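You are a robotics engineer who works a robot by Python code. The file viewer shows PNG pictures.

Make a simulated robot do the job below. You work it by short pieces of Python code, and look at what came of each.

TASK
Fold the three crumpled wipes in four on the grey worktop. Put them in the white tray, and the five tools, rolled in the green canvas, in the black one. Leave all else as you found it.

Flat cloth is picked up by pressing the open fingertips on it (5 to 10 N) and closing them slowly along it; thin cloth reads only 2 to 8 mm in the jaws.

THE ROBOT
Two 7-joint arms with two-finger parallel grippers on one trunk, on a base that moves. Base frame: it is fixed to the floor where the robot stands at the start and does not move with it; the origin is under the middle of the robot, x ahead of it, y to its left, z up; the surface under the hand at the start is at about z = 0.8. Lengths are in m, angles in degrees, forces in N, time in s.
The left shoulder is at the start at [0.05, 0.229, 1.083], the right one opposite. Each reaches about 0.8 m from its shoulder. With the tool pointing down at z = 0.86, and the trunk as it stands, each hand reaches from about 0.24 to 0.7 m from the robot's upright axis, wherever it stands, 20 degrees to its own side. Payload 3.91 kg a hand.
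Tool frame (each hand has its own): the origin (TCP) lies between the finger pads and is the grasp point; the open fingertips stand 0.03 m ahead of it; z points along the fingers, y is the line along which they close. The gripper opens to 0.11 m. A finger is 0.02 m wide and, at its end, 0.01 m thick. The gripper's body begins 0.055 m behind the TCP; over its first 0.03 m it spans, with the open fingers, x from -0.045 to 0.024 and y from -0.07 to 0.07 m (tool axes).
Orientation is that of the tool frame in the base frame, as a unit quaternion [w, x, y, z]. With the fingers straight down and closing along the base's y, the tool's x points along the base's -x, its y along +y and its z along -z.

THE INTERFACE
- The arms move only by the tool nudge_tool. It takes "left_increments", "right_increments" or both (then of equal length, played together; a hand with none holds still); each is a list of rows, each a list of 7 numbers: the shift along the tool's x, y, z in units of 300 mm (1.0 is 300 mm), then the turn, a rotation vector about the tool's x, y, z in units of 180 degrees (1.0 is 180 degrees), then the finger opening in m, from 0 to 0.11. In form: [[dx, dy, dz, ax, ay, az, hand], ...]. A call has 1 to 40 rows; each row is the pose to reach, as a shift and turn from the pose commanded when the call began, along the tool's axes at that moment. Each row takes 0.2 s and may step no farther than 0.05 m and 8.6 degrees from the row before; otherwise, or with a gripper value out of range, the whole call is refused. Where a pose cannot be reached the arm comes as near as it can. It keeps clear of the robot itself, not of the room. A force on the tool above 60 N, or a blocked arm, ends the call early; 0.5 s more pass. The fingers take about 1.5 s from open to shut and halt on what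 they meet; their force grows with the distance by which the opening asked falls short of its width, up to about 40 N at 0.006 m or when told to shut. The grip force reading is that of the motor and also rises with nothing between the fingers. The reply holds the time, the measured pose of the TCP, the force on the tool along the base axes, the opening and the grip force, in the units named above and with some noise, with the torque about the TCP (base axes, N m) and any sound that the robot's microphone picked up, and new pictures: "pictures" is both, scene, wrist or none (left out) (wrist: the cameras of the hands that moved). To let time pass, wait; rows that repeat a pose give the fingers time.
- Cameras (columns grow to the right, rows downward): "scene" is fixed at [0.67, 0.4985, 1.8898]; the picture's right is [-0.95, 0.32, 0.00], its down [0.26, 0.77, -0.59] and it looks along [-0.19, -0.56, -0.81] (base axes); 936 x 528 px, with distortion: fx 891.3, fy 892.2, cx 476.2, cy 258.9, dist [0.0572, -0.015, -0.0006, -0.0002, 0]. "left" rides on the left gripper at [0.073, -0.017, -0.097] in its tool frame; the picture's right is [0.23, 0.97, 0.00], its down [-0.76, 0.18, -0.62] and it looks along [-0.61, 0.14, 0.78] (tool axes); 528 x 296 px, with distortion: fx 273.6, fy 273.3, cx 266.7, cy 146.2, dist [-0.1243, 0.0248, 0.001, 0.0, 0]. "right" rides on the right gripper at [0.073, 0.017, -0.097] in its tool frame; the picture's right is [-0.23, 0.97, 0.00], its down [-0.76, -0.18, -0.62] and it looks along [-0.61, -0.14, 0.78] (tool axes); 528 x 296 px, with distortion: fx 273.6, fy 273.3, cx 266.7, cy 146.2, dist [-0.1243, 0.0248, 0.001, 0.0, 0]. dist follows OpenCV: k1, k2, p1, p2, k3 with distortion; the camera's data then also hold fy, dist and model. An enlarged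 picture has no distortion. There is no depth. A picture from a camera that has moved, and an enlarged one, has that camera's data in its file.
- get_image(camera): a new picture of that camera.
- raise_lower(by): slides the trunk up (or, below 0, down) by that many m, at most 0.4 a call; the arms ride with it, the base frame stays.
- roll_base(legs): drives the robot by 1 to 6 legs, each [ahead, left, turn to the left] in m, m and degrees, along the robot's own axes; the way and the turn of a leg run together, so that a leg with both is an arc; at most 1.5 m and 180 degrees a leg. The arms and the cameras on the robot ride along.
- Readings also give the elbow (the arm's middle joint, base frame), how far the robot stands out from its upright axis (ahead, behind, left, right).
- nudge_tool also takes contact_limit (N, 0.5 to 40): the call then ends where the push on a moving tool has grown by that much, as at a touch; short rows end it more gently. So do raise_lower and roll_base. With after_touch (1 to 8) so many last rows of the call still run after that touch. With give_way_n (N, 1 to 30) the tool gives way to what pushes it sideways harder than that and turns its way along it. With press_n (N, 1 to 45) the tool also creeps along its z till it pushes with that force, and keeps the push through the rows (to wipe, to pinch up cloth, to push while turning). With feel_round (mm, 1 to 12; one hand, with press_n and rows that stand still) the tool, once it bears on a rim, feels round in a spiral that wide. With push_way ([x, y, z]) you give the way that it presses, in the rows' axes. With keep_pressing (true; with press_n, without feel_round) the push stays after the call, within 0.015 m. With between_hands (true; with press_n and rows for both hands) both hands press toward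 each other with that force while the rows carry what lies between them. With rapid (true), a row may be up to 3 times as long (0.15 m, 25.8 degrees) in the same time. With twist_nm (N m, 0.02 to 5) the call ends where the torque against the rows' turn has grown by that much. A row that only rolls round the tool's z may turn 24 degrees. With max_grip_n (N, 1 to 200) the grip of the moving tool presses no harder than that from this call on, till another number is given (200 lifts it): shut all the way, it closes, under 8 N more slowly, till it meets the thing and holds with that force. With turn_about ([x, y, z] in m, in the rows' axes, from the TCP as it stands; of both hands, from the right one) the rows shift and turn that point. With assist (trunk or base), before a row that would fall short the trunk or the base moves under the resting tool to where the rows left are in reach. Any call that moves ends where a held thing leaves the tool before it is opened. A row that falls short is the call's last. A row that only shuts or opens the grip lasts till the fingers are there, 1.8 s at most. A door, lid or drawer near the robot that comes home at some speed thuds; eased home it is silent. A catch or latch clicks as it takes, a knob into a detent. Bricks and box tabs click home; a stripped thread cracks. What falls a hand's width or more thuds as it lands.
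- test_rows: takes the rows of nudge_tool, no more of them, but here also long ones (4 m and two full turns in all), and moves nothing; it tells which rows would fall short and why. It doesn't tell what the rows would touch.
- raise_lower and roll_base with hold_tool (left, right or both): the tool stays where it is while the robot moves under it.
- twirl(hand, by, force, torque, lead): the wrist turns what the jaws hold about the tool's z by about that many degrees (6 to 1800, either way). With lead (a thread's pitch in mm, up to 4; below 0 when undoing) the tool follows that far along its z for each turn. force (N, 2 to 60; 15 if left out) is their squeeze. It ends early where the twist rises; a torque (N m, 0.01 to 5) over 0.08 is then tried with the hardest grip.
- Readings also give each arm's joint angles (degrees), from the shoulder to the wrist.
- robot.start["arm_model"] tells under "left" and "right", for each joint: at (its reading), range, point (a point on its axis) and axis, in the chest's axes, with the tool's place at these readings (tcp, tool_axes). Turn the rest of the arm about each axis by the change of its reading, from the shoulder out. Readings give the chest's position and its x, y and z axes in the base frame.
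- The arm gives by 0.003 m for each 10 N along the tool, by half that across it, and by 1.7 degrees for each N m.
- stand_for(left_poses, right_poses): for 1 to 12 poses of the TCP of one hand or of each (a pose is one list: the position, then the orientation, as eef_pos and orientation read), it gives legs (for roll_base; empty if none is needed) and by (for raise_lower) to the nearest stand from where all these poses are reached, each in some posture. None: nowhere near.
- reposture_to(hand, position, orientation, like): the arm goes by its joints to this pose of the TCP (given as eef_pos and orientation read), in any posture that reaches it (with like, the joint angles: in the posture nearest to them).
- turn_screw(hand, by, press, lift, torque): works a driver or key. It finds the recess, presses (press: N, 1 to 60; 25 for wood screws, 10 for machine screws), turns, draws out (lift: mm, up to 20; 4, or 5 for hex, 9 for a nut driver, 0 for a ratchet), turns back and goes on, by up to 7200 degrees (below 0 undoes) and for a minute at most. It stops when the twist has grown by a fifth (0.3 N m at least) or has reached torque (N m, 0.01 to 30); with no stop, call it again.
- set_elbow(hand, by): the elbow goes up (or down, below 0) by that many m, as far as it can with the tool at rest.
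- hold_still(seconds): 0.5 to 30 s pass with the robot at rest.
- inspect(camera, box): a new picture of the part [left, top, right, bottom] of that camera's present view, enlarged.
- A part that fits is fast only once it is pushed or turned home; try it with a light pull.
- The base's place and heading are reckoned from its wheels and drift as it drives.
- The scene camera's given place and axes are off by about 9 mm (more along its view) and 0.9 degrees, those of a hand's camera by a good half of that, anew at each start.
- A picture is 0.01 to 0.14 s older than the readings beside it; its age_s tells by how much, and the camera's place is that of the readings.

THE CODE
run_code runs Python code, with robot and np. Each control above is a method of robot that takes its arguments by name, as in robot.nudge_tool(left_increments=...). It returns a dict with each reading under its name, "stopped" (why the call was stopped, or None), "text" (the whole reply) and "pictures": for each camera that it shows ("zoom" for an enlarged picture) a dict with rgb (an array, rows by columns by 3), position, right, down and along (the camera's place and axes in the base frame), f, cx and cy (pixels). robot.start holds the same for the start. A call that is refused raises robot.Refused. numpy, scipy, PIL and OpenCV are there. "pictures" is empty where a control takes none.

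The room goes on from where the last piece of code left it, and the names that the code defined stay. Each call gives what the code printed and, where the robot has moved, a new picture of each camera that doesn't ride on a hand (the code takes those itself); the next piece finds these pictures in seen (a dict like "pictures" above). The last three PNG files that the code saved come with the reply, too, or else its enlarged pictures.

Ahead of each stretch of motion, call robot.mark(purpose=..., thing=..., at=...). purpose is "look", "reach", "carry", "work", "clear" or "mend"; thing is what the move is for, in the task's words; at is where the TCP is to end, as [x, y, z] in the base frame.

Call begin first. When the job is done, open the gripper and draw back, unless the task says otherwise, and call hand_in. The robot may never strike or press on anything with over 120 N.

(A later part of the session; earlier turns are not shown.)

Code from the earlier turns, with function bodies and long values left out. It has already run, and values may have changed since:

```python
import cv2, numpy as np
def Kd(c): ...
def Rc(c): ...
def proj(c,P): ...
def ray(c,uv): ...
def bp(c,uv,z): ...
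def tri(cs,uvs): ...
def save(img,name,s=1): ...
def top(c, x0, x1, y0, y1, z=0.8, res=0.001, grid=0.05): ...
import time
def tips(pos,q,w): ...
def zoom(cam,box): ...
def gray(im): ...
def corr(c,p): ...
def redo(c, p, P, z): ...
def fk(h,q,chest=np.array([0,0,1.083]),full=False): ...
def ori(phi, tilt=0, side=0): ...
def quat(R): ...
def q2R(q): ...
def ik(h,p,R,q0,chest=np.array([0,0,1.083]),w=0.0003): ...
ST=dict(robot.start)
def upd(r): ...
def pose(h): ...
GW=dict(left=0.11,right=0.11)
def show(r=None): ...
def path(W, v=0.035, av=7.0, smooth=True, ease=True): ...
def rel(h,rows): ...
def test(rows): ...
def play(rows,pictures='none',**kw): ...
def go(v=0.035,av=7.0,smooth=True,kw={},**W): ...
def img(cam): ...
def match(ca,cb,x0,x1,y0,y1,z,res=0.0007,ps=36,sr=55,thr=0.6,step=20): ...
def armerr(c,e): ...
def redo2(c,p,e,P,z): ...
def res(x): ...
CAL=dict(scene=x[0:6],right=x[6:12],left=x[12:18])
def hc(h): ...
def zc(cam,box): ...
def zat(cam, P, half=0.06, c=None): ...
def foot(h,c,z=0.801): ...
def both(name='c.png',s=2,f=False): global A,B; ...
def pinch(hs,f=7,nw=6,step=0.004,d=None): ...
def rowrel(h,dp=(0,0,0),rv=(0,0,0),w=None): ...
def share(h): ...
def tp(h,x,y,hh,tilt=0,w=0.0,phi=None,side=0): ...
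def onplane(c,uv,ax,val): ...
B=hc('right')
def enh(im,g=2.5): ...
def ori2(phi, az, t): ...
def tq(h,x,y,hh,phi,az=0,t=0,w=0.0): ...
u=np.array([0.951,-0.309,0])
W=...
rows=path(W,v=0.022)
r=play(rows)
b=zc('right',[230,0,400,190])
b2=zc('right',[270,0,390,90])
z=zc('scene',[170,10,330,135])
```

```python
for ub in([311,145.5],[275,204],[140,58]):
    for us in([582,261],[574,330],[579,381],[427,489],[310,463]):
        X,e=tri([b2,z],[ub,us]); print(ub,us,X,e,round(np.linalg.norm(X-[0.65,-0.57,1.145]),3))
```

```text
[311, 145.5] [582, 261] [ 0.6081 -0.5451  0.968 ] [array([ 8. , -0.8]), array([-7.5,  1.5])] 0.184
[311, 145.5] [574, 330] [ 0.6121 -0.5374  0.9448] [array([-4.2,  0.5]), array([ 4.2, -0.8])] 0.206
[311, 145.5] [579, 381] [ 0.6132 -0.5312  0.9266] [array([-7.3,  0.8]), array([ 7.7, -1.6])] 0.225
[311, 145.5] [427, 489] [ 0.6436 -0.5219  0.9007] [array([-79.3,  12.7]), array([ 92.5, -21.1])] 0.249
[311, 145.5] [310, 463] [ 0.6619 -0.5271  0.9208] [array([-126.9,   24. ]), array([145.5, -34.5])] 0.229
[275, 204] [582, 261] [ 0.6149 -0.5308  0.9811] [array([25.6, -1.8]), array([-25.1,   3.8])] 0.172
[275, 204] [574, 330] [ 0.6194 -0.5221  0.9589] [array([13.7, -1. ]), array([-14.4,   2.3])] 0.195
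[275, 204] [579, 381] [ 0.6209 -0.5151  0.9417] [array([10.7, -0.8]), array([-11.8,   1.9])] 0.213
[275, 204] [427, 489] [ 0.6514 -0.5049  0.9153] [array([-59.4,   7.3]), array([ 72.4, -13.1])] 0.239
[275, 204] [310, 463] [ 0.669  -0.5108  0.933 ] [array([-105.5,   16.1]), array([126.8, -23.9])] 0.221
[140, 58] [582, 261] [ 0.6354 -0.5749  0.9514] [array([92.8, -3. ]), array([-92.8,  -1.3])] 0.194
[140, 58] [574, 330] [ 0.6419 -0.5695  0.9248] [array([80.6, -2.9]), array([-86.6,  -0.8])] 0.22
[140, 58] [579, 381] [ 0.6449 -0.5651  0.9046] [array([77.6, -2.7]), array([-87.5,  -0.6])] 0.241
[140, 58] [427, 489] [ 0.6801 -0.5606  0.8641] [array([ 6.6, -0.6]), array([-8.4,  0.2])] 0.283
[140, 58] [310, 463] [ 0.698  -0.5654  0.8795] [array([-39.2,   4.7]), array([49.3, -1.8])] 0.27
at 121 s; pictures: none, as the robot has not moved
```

```python
def aim(az,pitch,up=1):
    a,p=np.radians(az),np.radians(pitch)
    zz=np.array([np.cos(a)*np.cos(p),np.sin(a)*np.cos(p),-np.sin(p)]); xx=up*np.array([np.cos(a)*np.sin(p),np.sin(a)*np.sin(p),np.cos(p)])
    return np.array([xx,np.cross(zz,xx),zz]).T
W=dict(right=[tq('right',0.66,-0.555,0.35,-110,0,15),tq('right',0.675,-0.54,0.355,-130,0,18)],
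       left=[(np.array([0.53,-0.35,0.965]),aim(20,55),0.05),(np.array([0.56,-0.48,0.955]),aim(-5,18),0.05)])
rows=path(W,v=0.03,av=7); print(len(rows['left']),test(rows))
ch=np.array(ST['chest position']); q=np.array(ST['left_joint angles'])
for p,R,w in rows['left'][::3]+[rows['left'][-1]]:
    q,e,a=ik('left',p,R,q,ch); print(q.round(0),round(e,4),fk('left',q,ch,True)[2][[3,5]].round(2).tolist())
```

```text
19 every row is in reach
[ 116.   47. -110.  108.  -75.   84.  145.] 0.0 [[0.33, -0.01, 1.18], [0.51, -0.26, 1.15]]
[ 117.   43. -111.  112.  -83.   85.  136.] 0.0 [[0.34, -0.03, 1.19], [0.49, -0.29, 1.15]]
[ 118.   37. -112.  115.  -91.   84.  127.] 0.0 [[0.36, -0.06, 1.2], [0.46, -0.33, 1.14]]
[ 119.   30. -113.  118. -100.   83.  118.] 0.0 [[0.37, -0.09, 1.21], [0.44, -0.37, 1.13]]
[ 119.   23. -115.  121. -113.   80.  116.] 0.0 [[0.38, -0.12, 1.22], [0.41, -0.4, 1.11]]
[ 116.   13. -119.  121. -135.   83.  124.] 0.0 [[0.4, -0.17, 1.21], [0.39, -0.43, 1.06]]
[ 113.    3. -124.  116. -152.   85.  128.] 0.0 [[0.41, -0.23, 1.2], [0.38, -0.46, 1.01]]
[ 113.    3. -124.  116. -152.   85.  128.] 0.0 [[0.41, -0.23, 1.2], [0.38, -0.46, 1.01]]
at 121 s; pictures: scene
```

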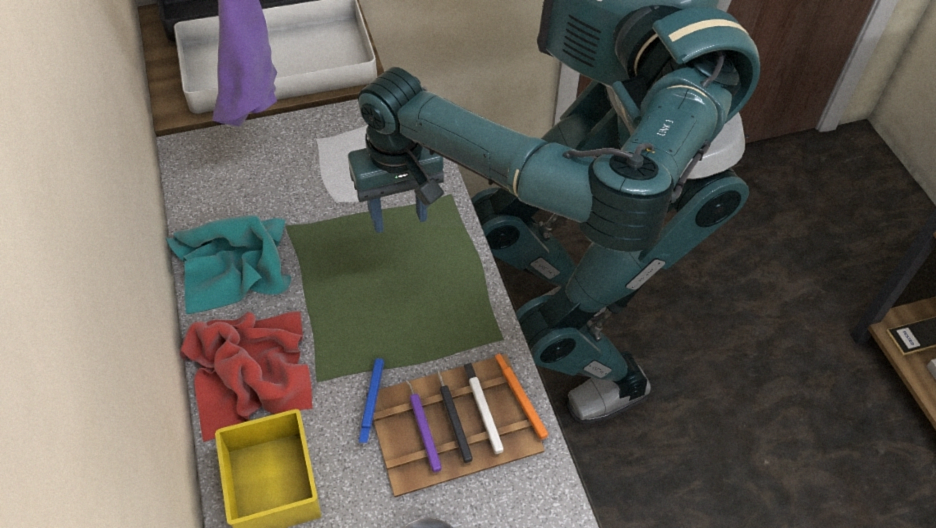

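```python
robot.mark(purpose='mend',thing='purple wipe',at=[0.56,-0.48,0.955])
r=play(rows); show(r)
time.sleep(1.5)
both()
z=zc('scene',[150,10,370,165]); save(z['rgb'],'e.png')
```

```text
TXT ["left joints allow a turn about the tool's z of: [90.0, -60.0]", "right joints allow a turn about the tool's z of: [10.0, -340.0]"]
left [ 0.5606 -0.4802  0.9556] z [ 0.95 -0.08 -0.32] phi -5 w 0.0496 gf 0.1 F [-0.3, 0.5, -0.1] elb [0.412, -0.2249, 1.1941] q [112.5, 2.9, -122.9, 115.5, -151.2, 84.6, 127.4]
right [ 0.6664 -0.5401  1.1868] z [ 0.31  0.   -0.95] phi -129 w 0.0017 gf 40.2 F [-0.2, -0.1, -0.1] elb [0.361, -0.692, 1.287] q [132.6, 4.9, -122.8, 45.7, -51.5, 87.7, 163.5]
t 125.3 base [0.0741, -0.4575, 0.6] out [0.63, 0.3, 0.3, 0.31] chest [0.0733, -0.4554, 1.0852]
at 125 s; pictures: scene, c.png, e.png
```

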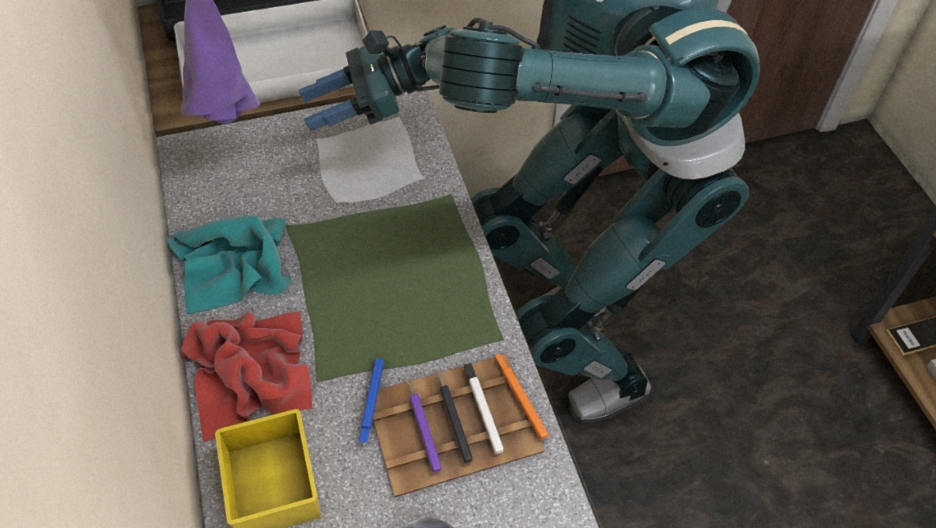

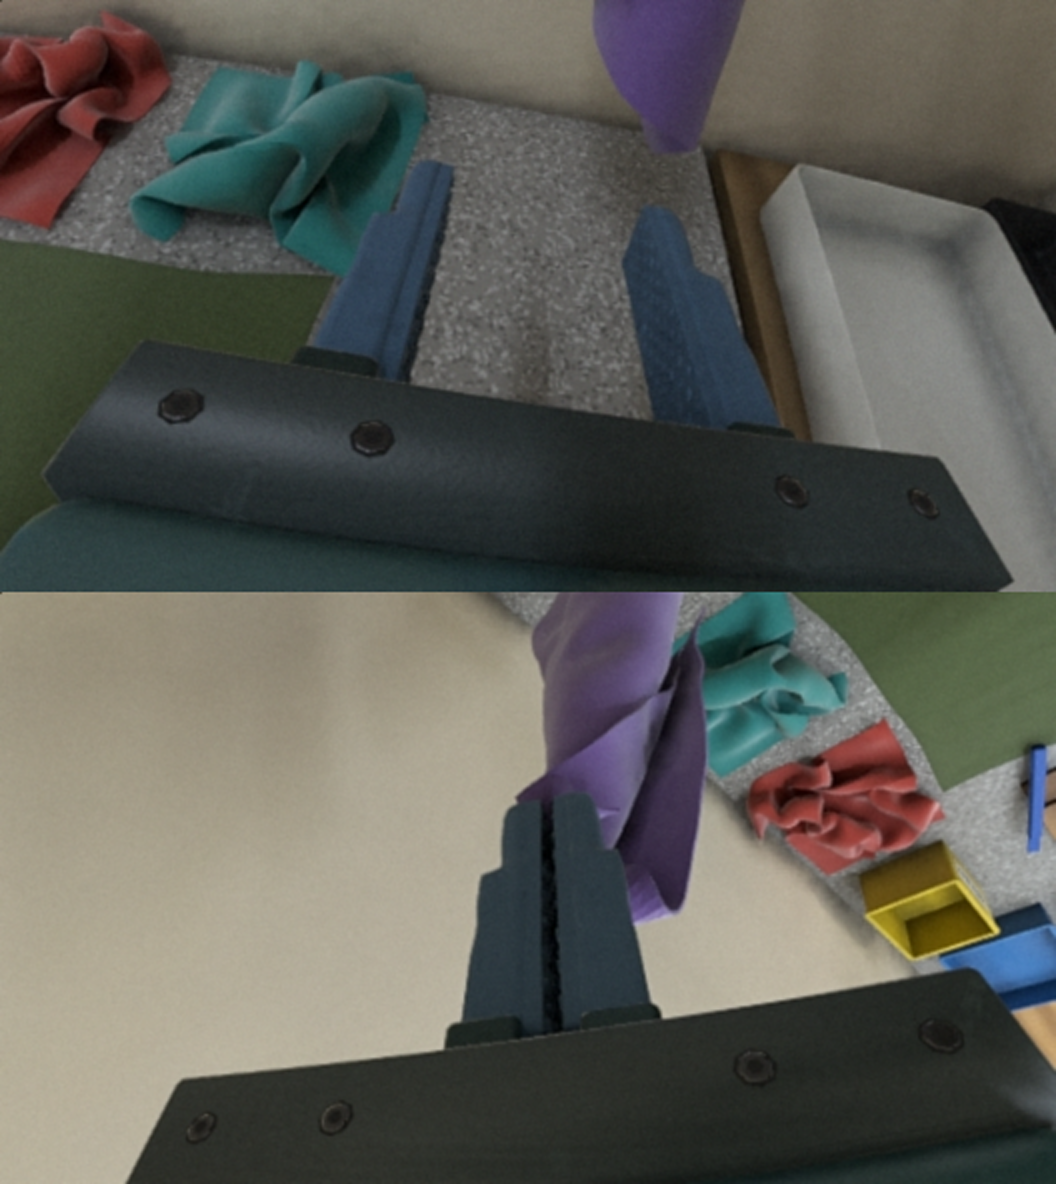

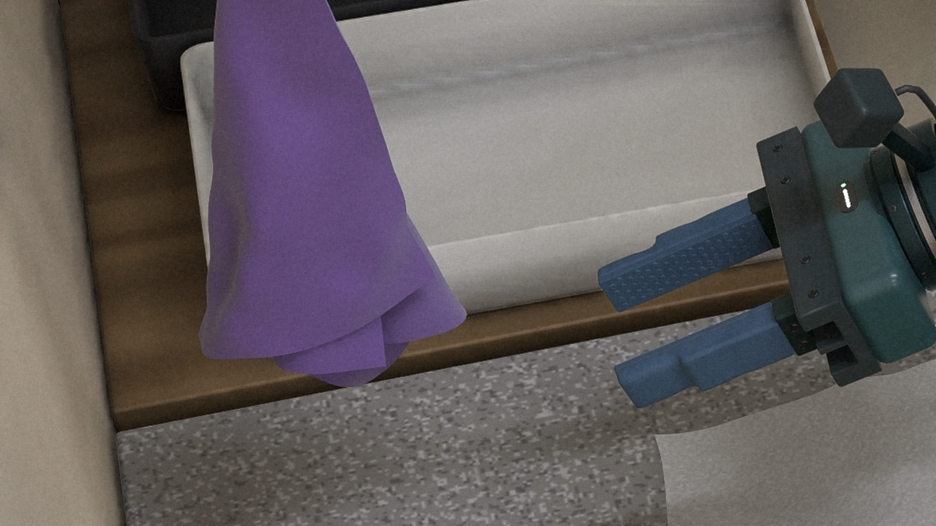

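```python
b2=zc('right',[270,0,390,90]); save(np.clip(b2['rgb']*1.3,0,255).astype(np.uint8),'d.png',2)
z2=zc('scene',[180,50,290,130]); save(enh(z2['rgb'],1.5),'e.png')
print(tri([B,z],[[351,10],[424,287]])); print(tri([B,z],[[335,47],[386,368]]));print(tri([B,z],[[351,10],[386,368]])); print(tri([B,z],[[335,47],[424,287]]))
a=zc('left',[260,0,420,90]); save(np.clip(a['rgb']*1.5,0,255).astype(np.uint8),'c.png',2)
```

```text
(array([ 0.6584, -0.4927,  0.9858]), [array([ 2.1, -1.6]), array([-6.1, -0.5])])
(array([ 0.6916, -0.4682,  0.9755]), [array([10.3, -7. ]), array([-33.3,  -6.3])])
(array([ 0.6752, -0.4819,  0.9535]), [array([-3.5,  2.7]), array([11.2,  0.8])])
(array([ 0.673 , -0.4803,  1.0058]), [array([ 16.1, -10.7]), array([-45.8,  -9.1])])
at 125 s; pictures: d.png, e.png, c.png
```

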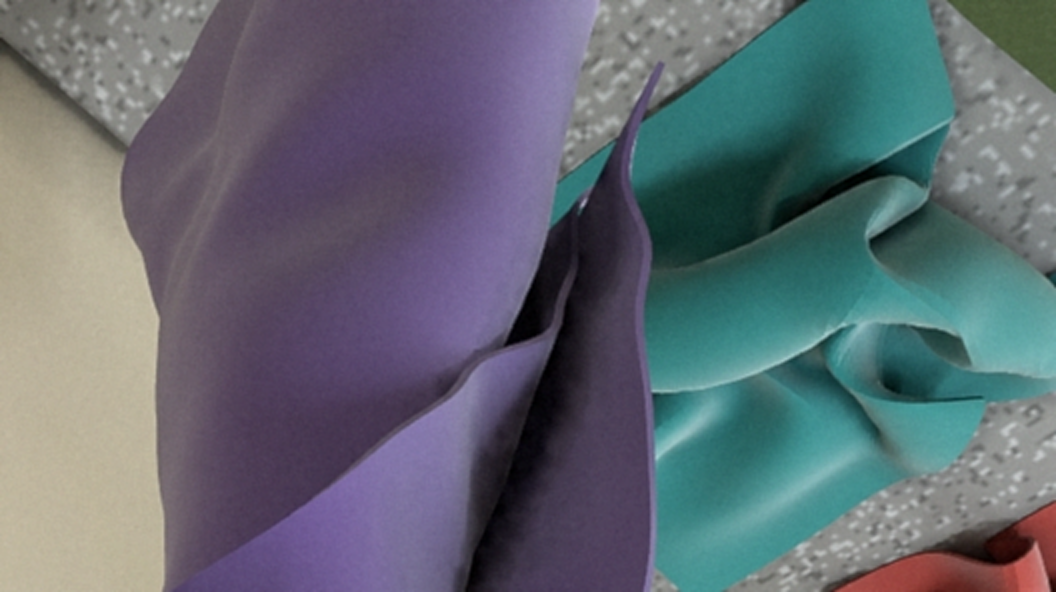

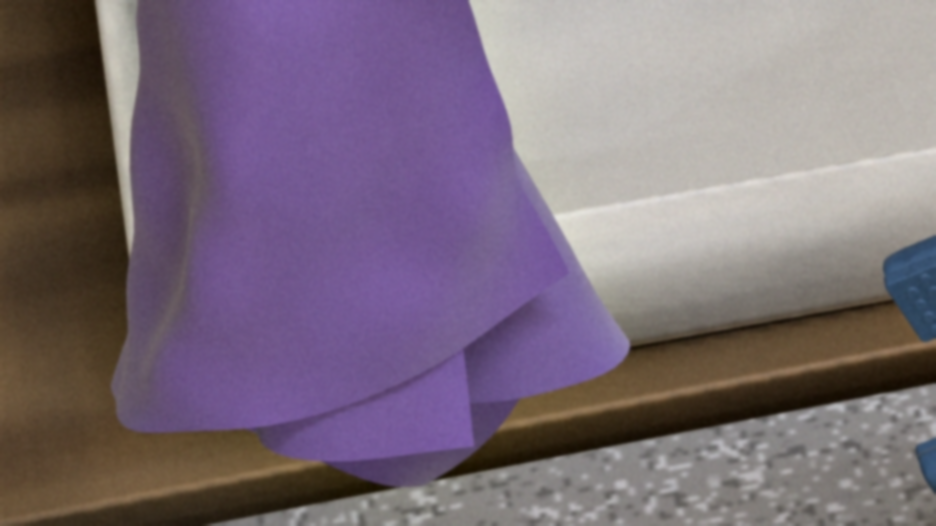

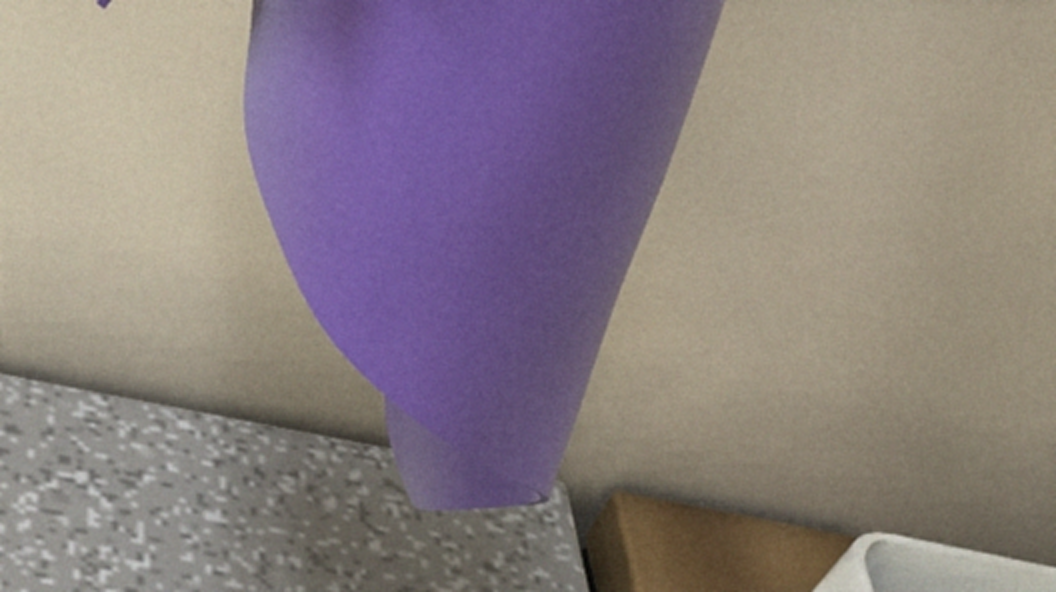

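```python
print(tri([a,z2],[[51.5,4],[472,447]])); print(tri([a,z2],[[51.5,4],[570,270]]))
X2=tri([a,z2],[[51.5,4],[472,447]])[0]; print(proj(b2,X2)*2, np.linalg.norm(X2-[0.675,-0.54,1.158]))
print(tri([b2,z2],[[331,31],[570,270]]))
# drift check: left fingertips in the scene picture
T=tips(ST['left_eef_pos'],ST['left_orientation'],0.0496); print(proj(z,T).round(0).tolist())
```

```text
(array([ 0.6804, -0.4818,  0.9591]), [array([-7.1,  6.4]), array([-5.1, -8.6])])
(array([ 0.6478, -0.4841,  0.9857]), [array([ 39.5, -36.7]), array([22.8, 38.8])])
[[606.174  136.6432]] 0.20730235990635507
(array([ 0.6535, -0.4948,  0.9894]), [array([10., -8.]), array([-16.3,  -1.3])])
[[583.0, 282.0], [604.0, 312.0], [601.0, 296.0], [580.0, 266.0], [598.0, 362.0], [619.0, 391.0], [622.0, 408.0], [601.0, 378.0]]
at 125 s; pictures: none, as the robot has not moved
```

```python
OFF=np.array([0.005,0.001,0.0])
def zc(cam,box):
    c=corr(zoom(cam,box),CAL[cam])
    if cam=='scene': c['position']=c['position']+OFF
    return c
Rg=aim(-5,17)
def tipat(P,R,w): return (np.array(P)-0.03*R[:,2],R,w)
r=go(v=0.02,left=[tipat([0.633,-0.479,1.0],Rg,0.03)])
a=zc('left',[190,0,390,125]); save(np.clip(a['rgb']*1.5,0,255).astype(np.uint8),'c.png',2)
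z2=zc('scene',[190,50,300,130]); save(enh(z2['rgb'],1.5),'e.png')
b2=zc('right',[300,0,420,70]); save(np.clip(b2['rgb']*1.3,0,255).astype(np.uint8),'d.png',2)
T=tips(ST['left_eef_pos'],ST['left_orientation'],0.03); print(proj(z2,T).round(0).tolist())
```

```text
TXT ["left joints allow a turn about the tool's z of: [320.0, -70.0]"]
left [ 0.6042 -0.4759  1.0089] z [ 0.95 -0.08 -0.29] phi -5 w 0.0296 gf 0.0 F [0.1, 0.0, -0.1] elb [0.4, -0.2051, 1.221] q [117.7, 6.6, -121.0, 110.0, -148.3, 76.4, 120.7]
right [ 0.6662 -0.5401  1.187 ] z [ 0.31  0.   -0.95] phi -129 w 0.0017 gf 39.6 F [-0.3, -0.1, 0.0] elb [0.3609, -0.692, 1.288] q [132.6, 5.0, -122.8, 45.9, -51.5, 87.6, 163.5]
t 126.8 base [0.074, -0.4575, 0.6] out [0.63, 0.3, 0.31, 0.31] chest [0.0733, -0.4553, 1.0857]
[[584.0, 174.0], [626.0, 237.0], [621.0, 206.0], [579.0, 143.0], [599.0, 270.0], [642.0, 332.0], [647.0, 365.0], [604.0, 302.0]]
at 127 s; pictures: scene, c.png, e.png, d.png
```

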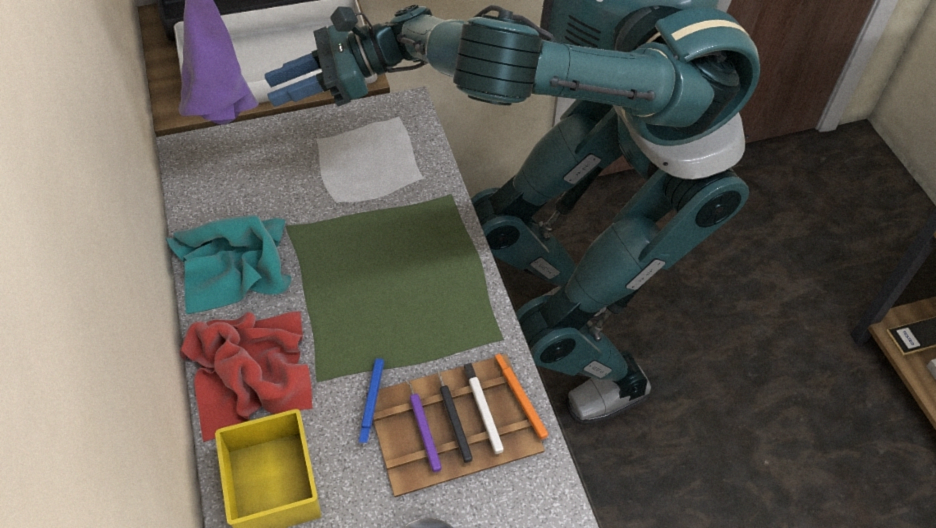

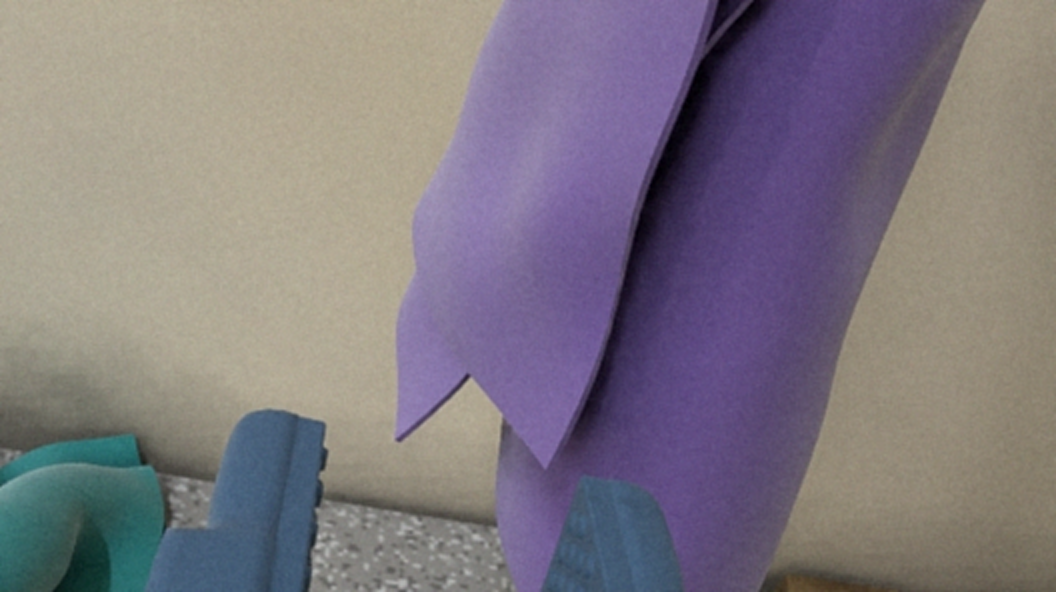

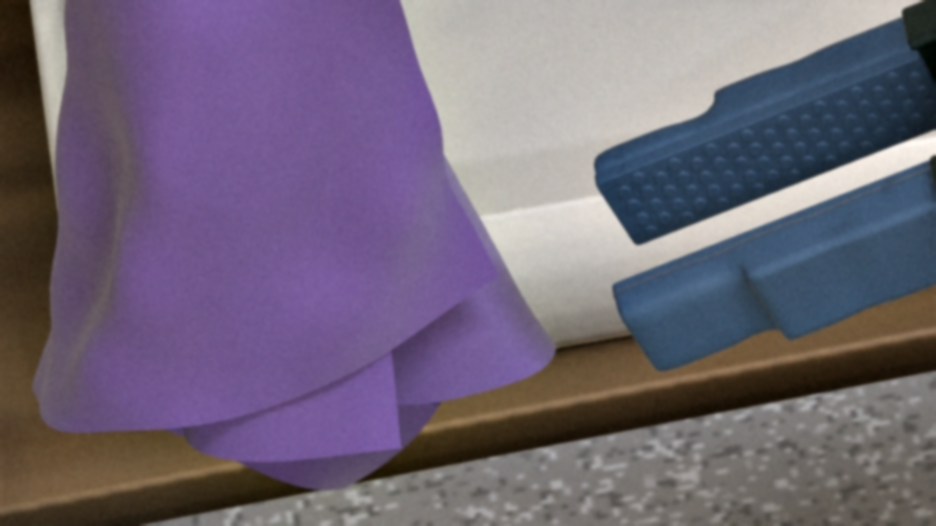

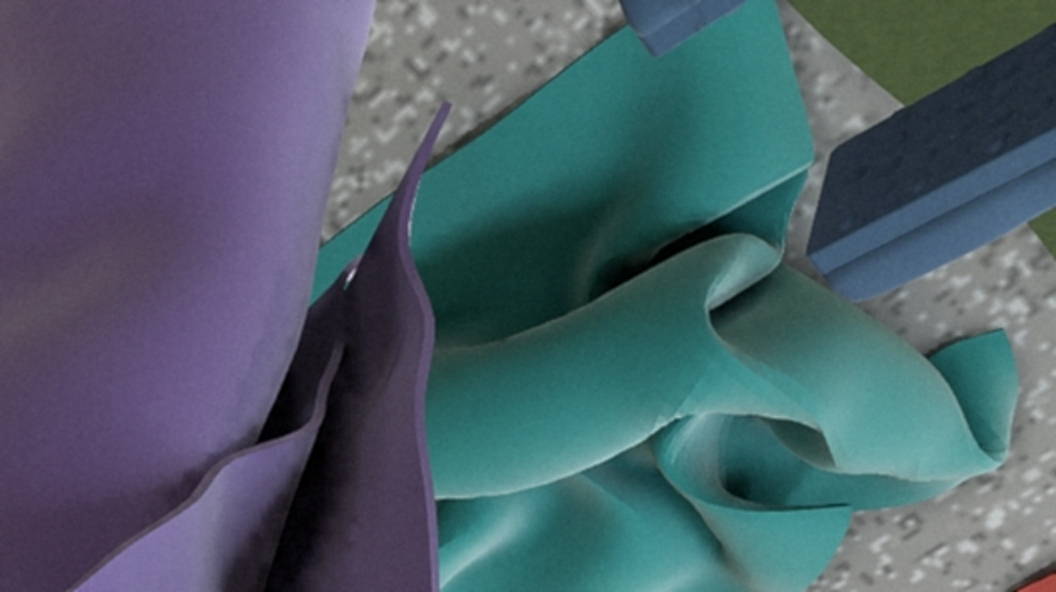

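```python
z2['position']=z2['position']+[0.0023,0.001,0]
print(tri([a,z2],[[273.5,234],[496,272]])); print(tri([a,b2],[[273.5,234],[224,51]])); print(tri([a,z2],[[199,220.5],[399,449]]))
C1=tri([a,z2],[[273.5,234],[496,272]])[0]
p,R=pose('left'); print('in tool',R.T@(C1-p))
```

```text
(array([ 0.66  , -0.4998,  0.9835]), [array([-3.4,  3.1]), array([-4.2, -5.1])])
(array([ 0.6565, -0.4973,  0.9905]), [array([-3.8, -6. ]), array([ 0.7, -9. ])])
(array([ 0.6897, -0.4827,  0.9555]), [array([-3.1,  3.2]), array([-5.3, -5.5])])
in tool [-0.0077  0.0191  0.0625]
at 127 s; pictures: none, as the robot has not moved
```

```python
Rg=aim(-2,17); w=0.022
def inner(P,R,w,s=1): return tipat(np.array(P)-s*R[:,1]*w/2,R,w)
W=dict(left=[inner([0.646,-0.503,0.994],Rg,w),inner([0.664,-0.502,0.990],Rg,w),inner([0.677,-0.489,0.987],Rg,w)])
rows=path(W,v=0.007); print(test(rows)); r=play(rows); show(r)
a=zc('left',[190,30,390,155]); save(np.clip(a['rgb']*1.5,0,255).astype(np.uint8),'c.png',2)
z2=zc('scene',[190,50,300,130]); save(enh(z2['rgb'],1.5),'e.png')
b2=zc('right',[300,0,420,70]); save(np.clip(b2['rgb']*1.3,0,255).astype(np.uint8),'d.png',2)
```

```text
every row is in reach
TXT ["left joints allow a turn about the tool's z of: [310.0, -70.0]"]
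left [ 0.6484 -0.4774  0.9952] z [ 0.95 -0.04 -0.3 ] phi -1 w 0.0217 gf 0.0 F [0.0, -0.1, 0.2] elb [0.4089, -0.2172, 1.203] q [114.1, 4.3, -122.5, 99.5, -148.2, 72.0, 118.7]
right [ 0.6662 -0.5401  1.1871] z [ 0.31  0.   -0.95] phi -129 w 0.0017 gf 39.6 F [0.0, 0.1, -0.1] elb [0.3609, -0.692, 1.288] q [132.6, 5.0, -122.8, 45.9, -51.5, 87.6, 163.5]
t 129.3 base [0.074, -0.4575, 0.6] out [0.63, 0.3, 0.3, 0.31] chest [0.0733, -0.4553, 1.0857]
at 130 s; pictures: scene, c.png, e.png, d.png
```

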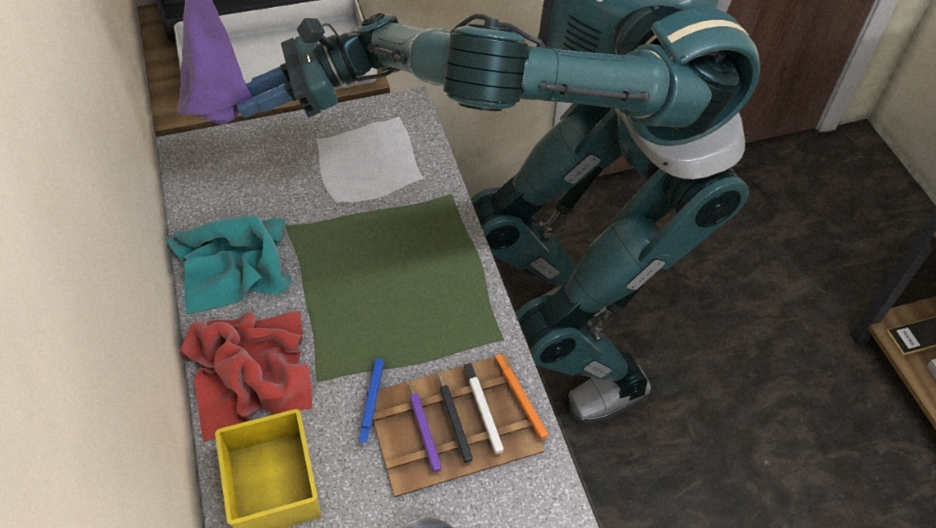

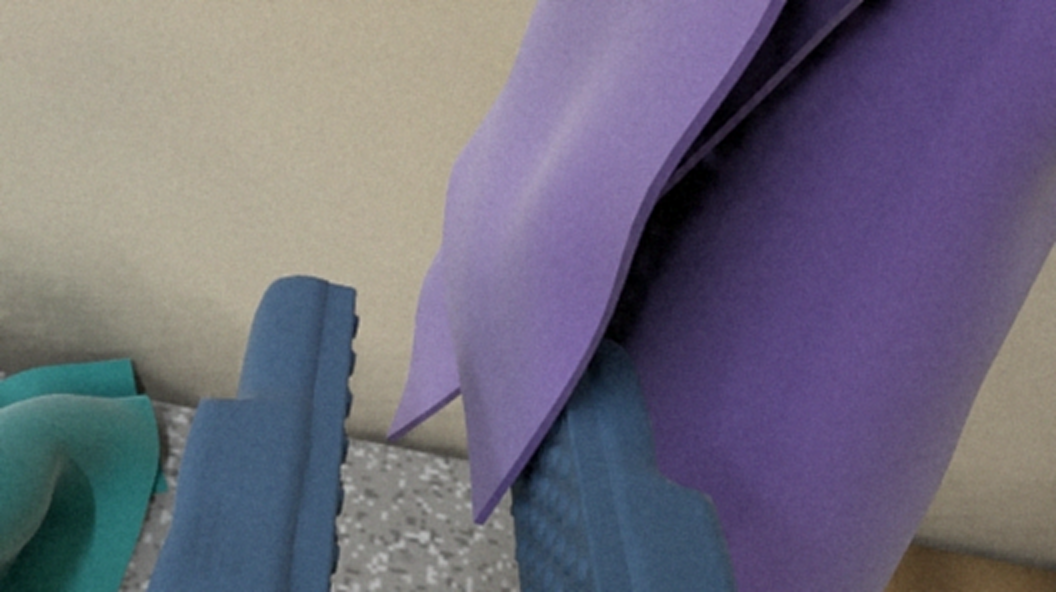

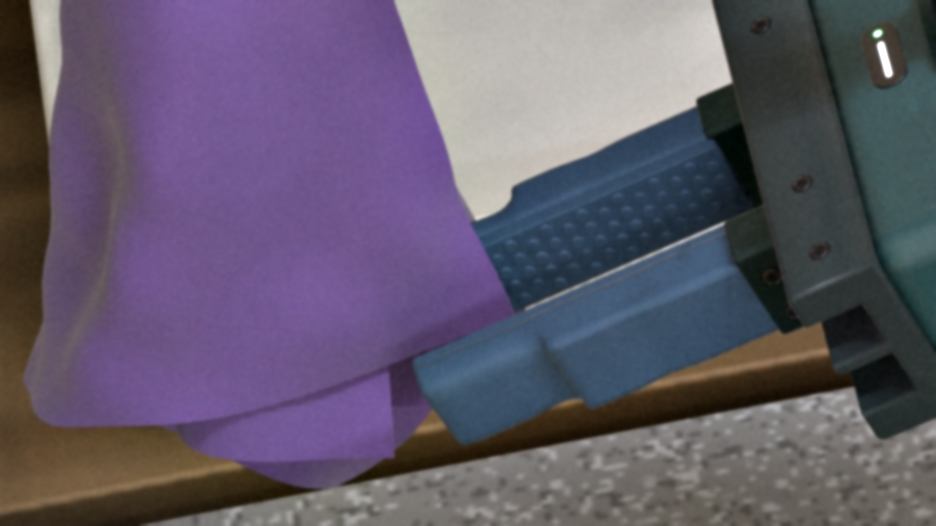

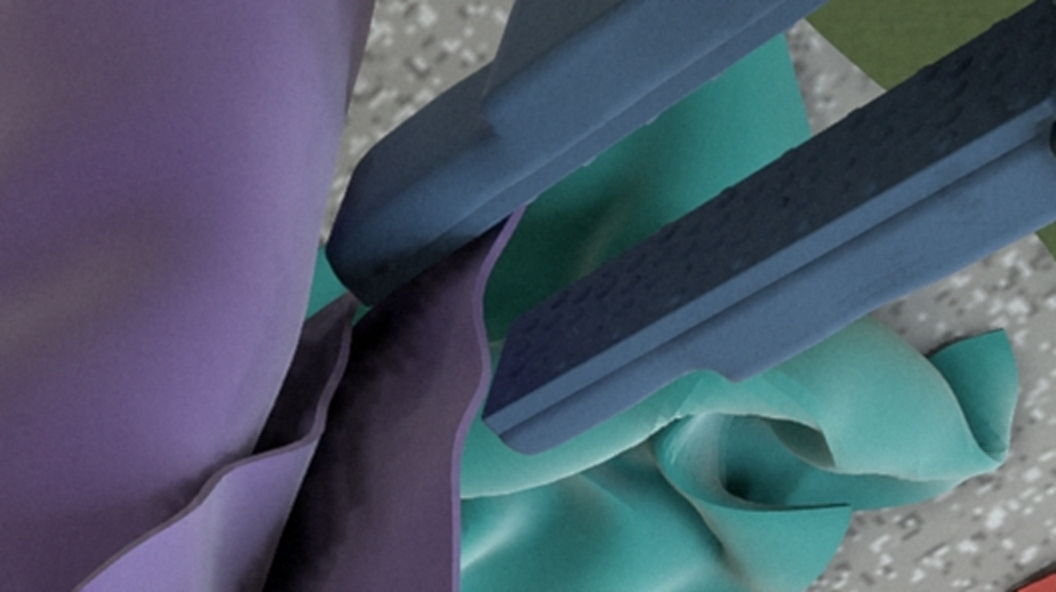

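```python
r=upd(robot.nudge_tool(left_increments=[rowrel('left',w=0.0)]*2,pictures='none')); GW['left']=0.0; show(r)
if ST['left_grip_width']>0.0004:
    W=dict(left=[tipat([0.66,-0.435,1.005],aim(-35,35),0),tq('left',0.62,-0.412,0.262,-90,0,4)],right=[tq('right',0.655,-0.565,0.32,-112,0,12),tq('right',0.62,-0.61,0.262,-90,0,4)])
    rows=path(W,v=0.02,av=6); t=test(rows); print(t)
    if 'every' in t: r=play(rows); show(r)
time.sleep(1.5)
both()
z=zc('scene',[130,0,450,240]); save(z['rgb'],'e.png')
```

```text
TXT ["left joints allow a turn about the tool's z of: [310.0, -70.0]"]
left [ 0.6483 -0.4773  0.9953] z [ 0.96 -0.04 -0.29] phi -2 w 0.0017 gf 39.8 F [0.0, -0.1, 0.3] elb [0.4089, -0.2172, 1.203] q [114.1, 4.3, -122.5, 99.5, -148.2, 72.0, 118.8]
right [ 0.6662 -0.54    1.187 ] z [ 0.31  0.   -0.95] phi -129 w 0.0017 gf 40.2 F [-0.3, 0.0, -0.2] elb [0.3609, -0.692, 1.288] q [132.6, 5.0, -122.8, 45.9, -51.5, 87.6, 163.5]
t 130.6 base [0.074, -0.4575, 0.6] out [0.63, 0.3, 0.3, 0.31] chest [0.0733, -0.4553, 1.0857]
every row is in reach
TXT ["left joints allow a turn about the tool's z of: [130.0, -230.0]", "right joints allow a turn about the tool's z of: [50.0, -300.0]"]
left [ 0.6185 -0.4125  1.0888] z [ 0.07 -0.   -1.  ] phi -90 w 0.0017 gf 40.0 F [-0.1, 0.3, 0.3] elb [0.389, -0.2061, 1.2418] q [121.4, 6.8, -109.4, 58.0, -58.7, 92.0, -43.3]
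right [ 0.6182 -0.6107  1.0962] z [ 0.07  0.   -1.  ] phi -90 w 0.0017 gf 40.4 F [-0.3, 0.1, 0.0] elb [0.36, -0.7831, 1.2638] q [129.1, 22.2, -120.5, 69.2, -54.7, 88.7, 128.2]
t 135.5 base [0.074, -0.4575, 0.6] out [0.6, 0.3, 0.32, 0.4] chest [0.0733, -0.4554, 1.0865]
at 137 s; pictures: scene, c.png, e.png
```

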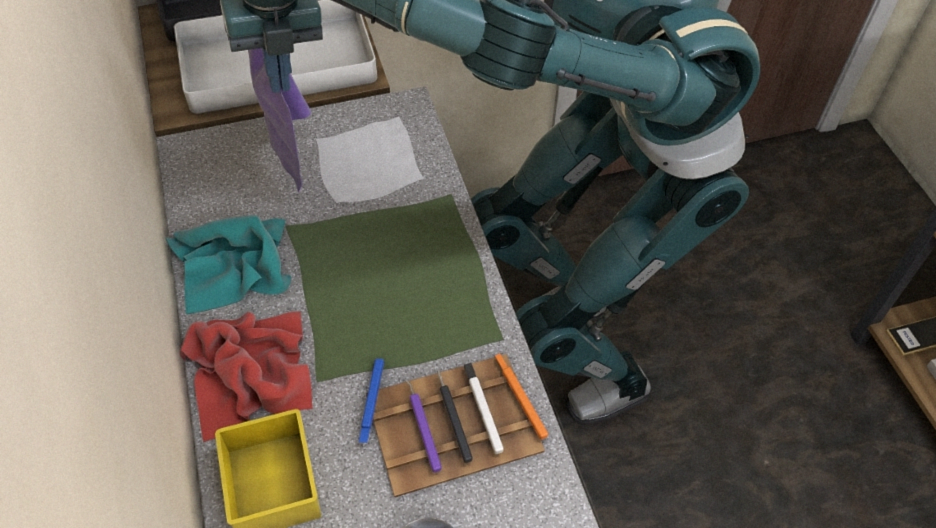

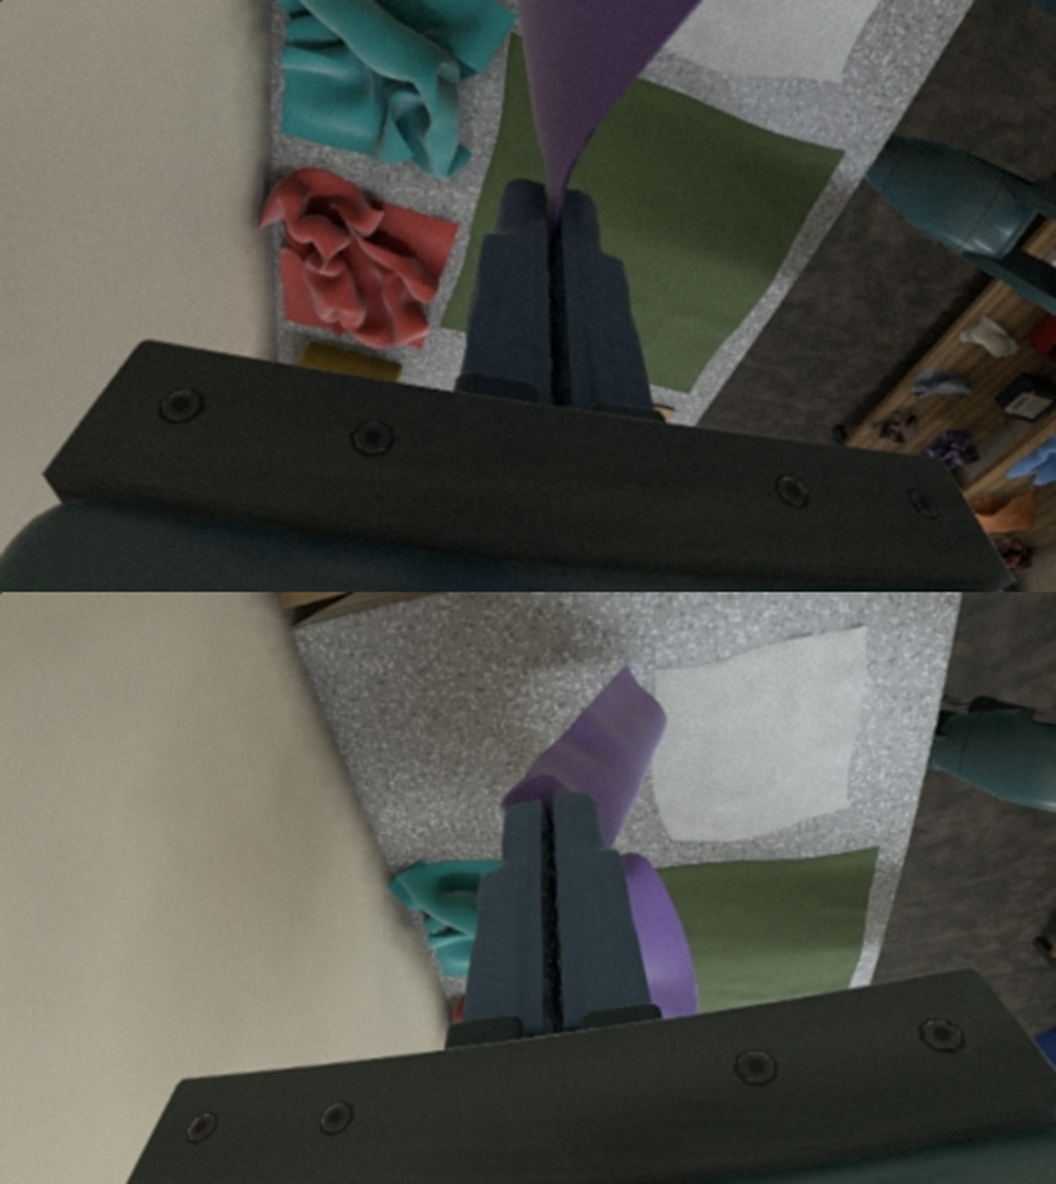

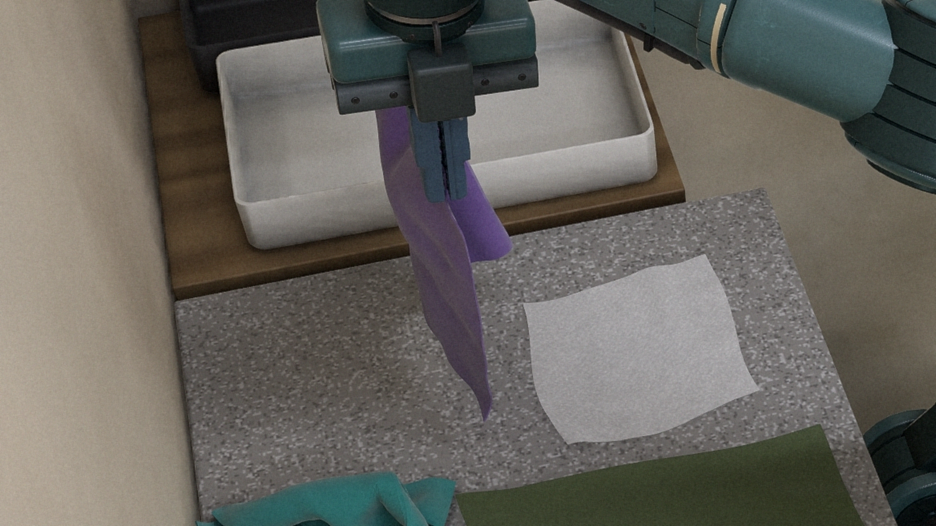

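```python
robot.mark(purpose='work',thing='purple wipe',at=[0.60,-0.402,1.08])
r=go(v=0.01,left=[tq('left',0.605,-0.403,0.25,-90,0,2)],right=[tq('right',0.605,-0.621,0.25,-90,0,2)])
time.sleep(1.0)
both()
z=zc('scene',[200,20,400,220]); save(z['rgb'],'e.png')
```

```text
TXT ["left joints allow a turn about the tool's z of: [130.0, -230.0]", "right joints allow a turn about the tool's z of: [50.0, -310.0]"]
left [ 0.6031 -0.403   1.075 ] z [ 0.04  0.01 -1.  ] phi -90 w 0.0017 gf 39.8 F [-0.1, 0.2, 0.2] elb [0.3879, -0.1879, 1.242] q [121.5, 10.1, -109.6, 64.6, -58.6, 91.1, -41.0]
right [ 0.6042 -0.6205  1.0838] z [ 0.04 -0.   -1.  ] phi -90 w 0.0017 gf 39.8 F [-0.3, 0.1, 0.4] elb [0.3551, -0.798, 1.262] q [129.5, 25.0, -121.0, 73.9, -54.7, 88.5, 129.1]
t 138.1 base [0.0741, -0.4575, 0.6] out [0.59, 0.3, 0.34, 0.42] chest [0.0733, -0.4553, 1.0865]
at 139 s; pictures: scene, c.png, e.png
```

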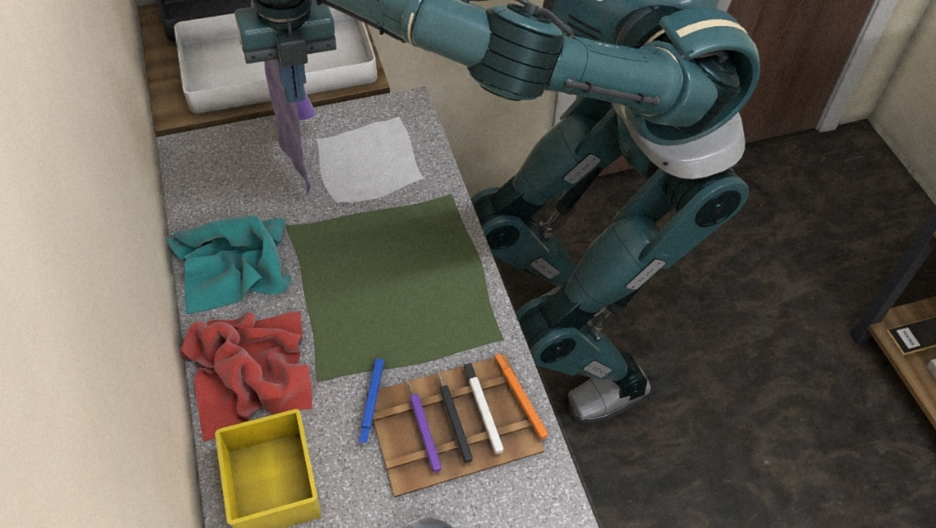

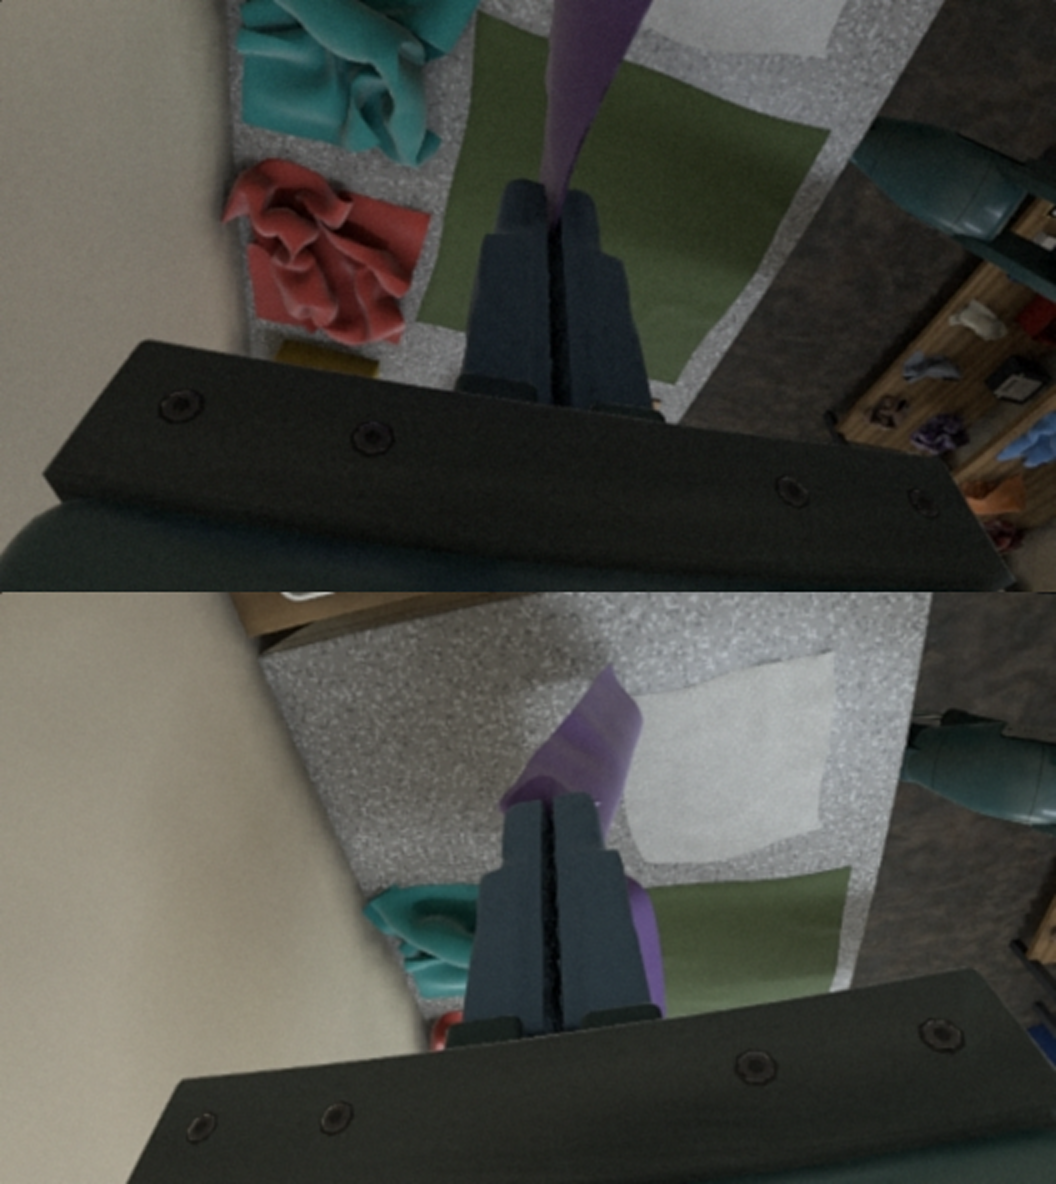

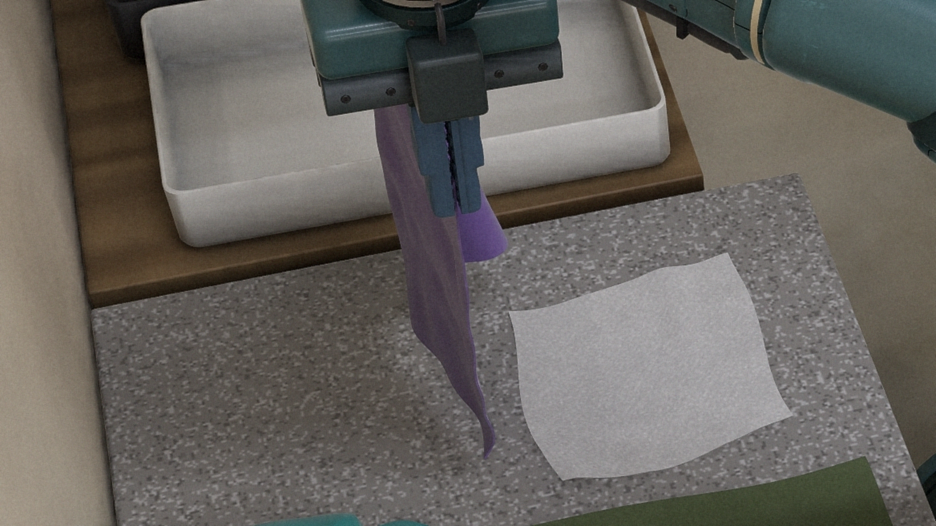

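```python
W=dict(right=[tq('right',0.605,-0.624,0.25,-90,-90,16)])
rows=path(W,v=0.01,av=4); t=test(rows); print(t)
if 'every' in t: r=play(rows); show(r)
time.sleep(1.0)
B=hc('right'); save(B['rgb'],'c.png',2)
z=zc('scene',[200,20,400,220]); save(z['rgb'],'e.png')
```

```text
every row is in reach
TXT ["right joints allow a turn about the tool's z of: [50.0, -300.0]"]
left [ 0.6034 -0.4028  1.0752] z [ 0.04  0.01 -1.  ] phi -90 w 0.0017 gf 39.7 F [0.2, -0.1, 0.0] elb [0.3879, -0.1879, 1.242] q [121.5, 10.1, -109.6, 64.6, -58.6, 91.1, -41.0]
right [ 0.6053 -0.6162  1.0826] z [-0.   -0.27 -0.96] phi -90 w 0.0017 gf 39.7 F [-0.5, -0.5, 0.2] elb [0.367, -0.7481, 1.2709] q [129.5, 15.3, -125.1, 68.7, -58.9, 96.7, 130.2]
t 140.5 base [0.074, -0.4575, 0.6] out [0.59, 0.3, 0.34, 0.37] chest [0.0733, -0.4552, 1.0865]
at 141 s; pictures: scene, c.png, e.png
```

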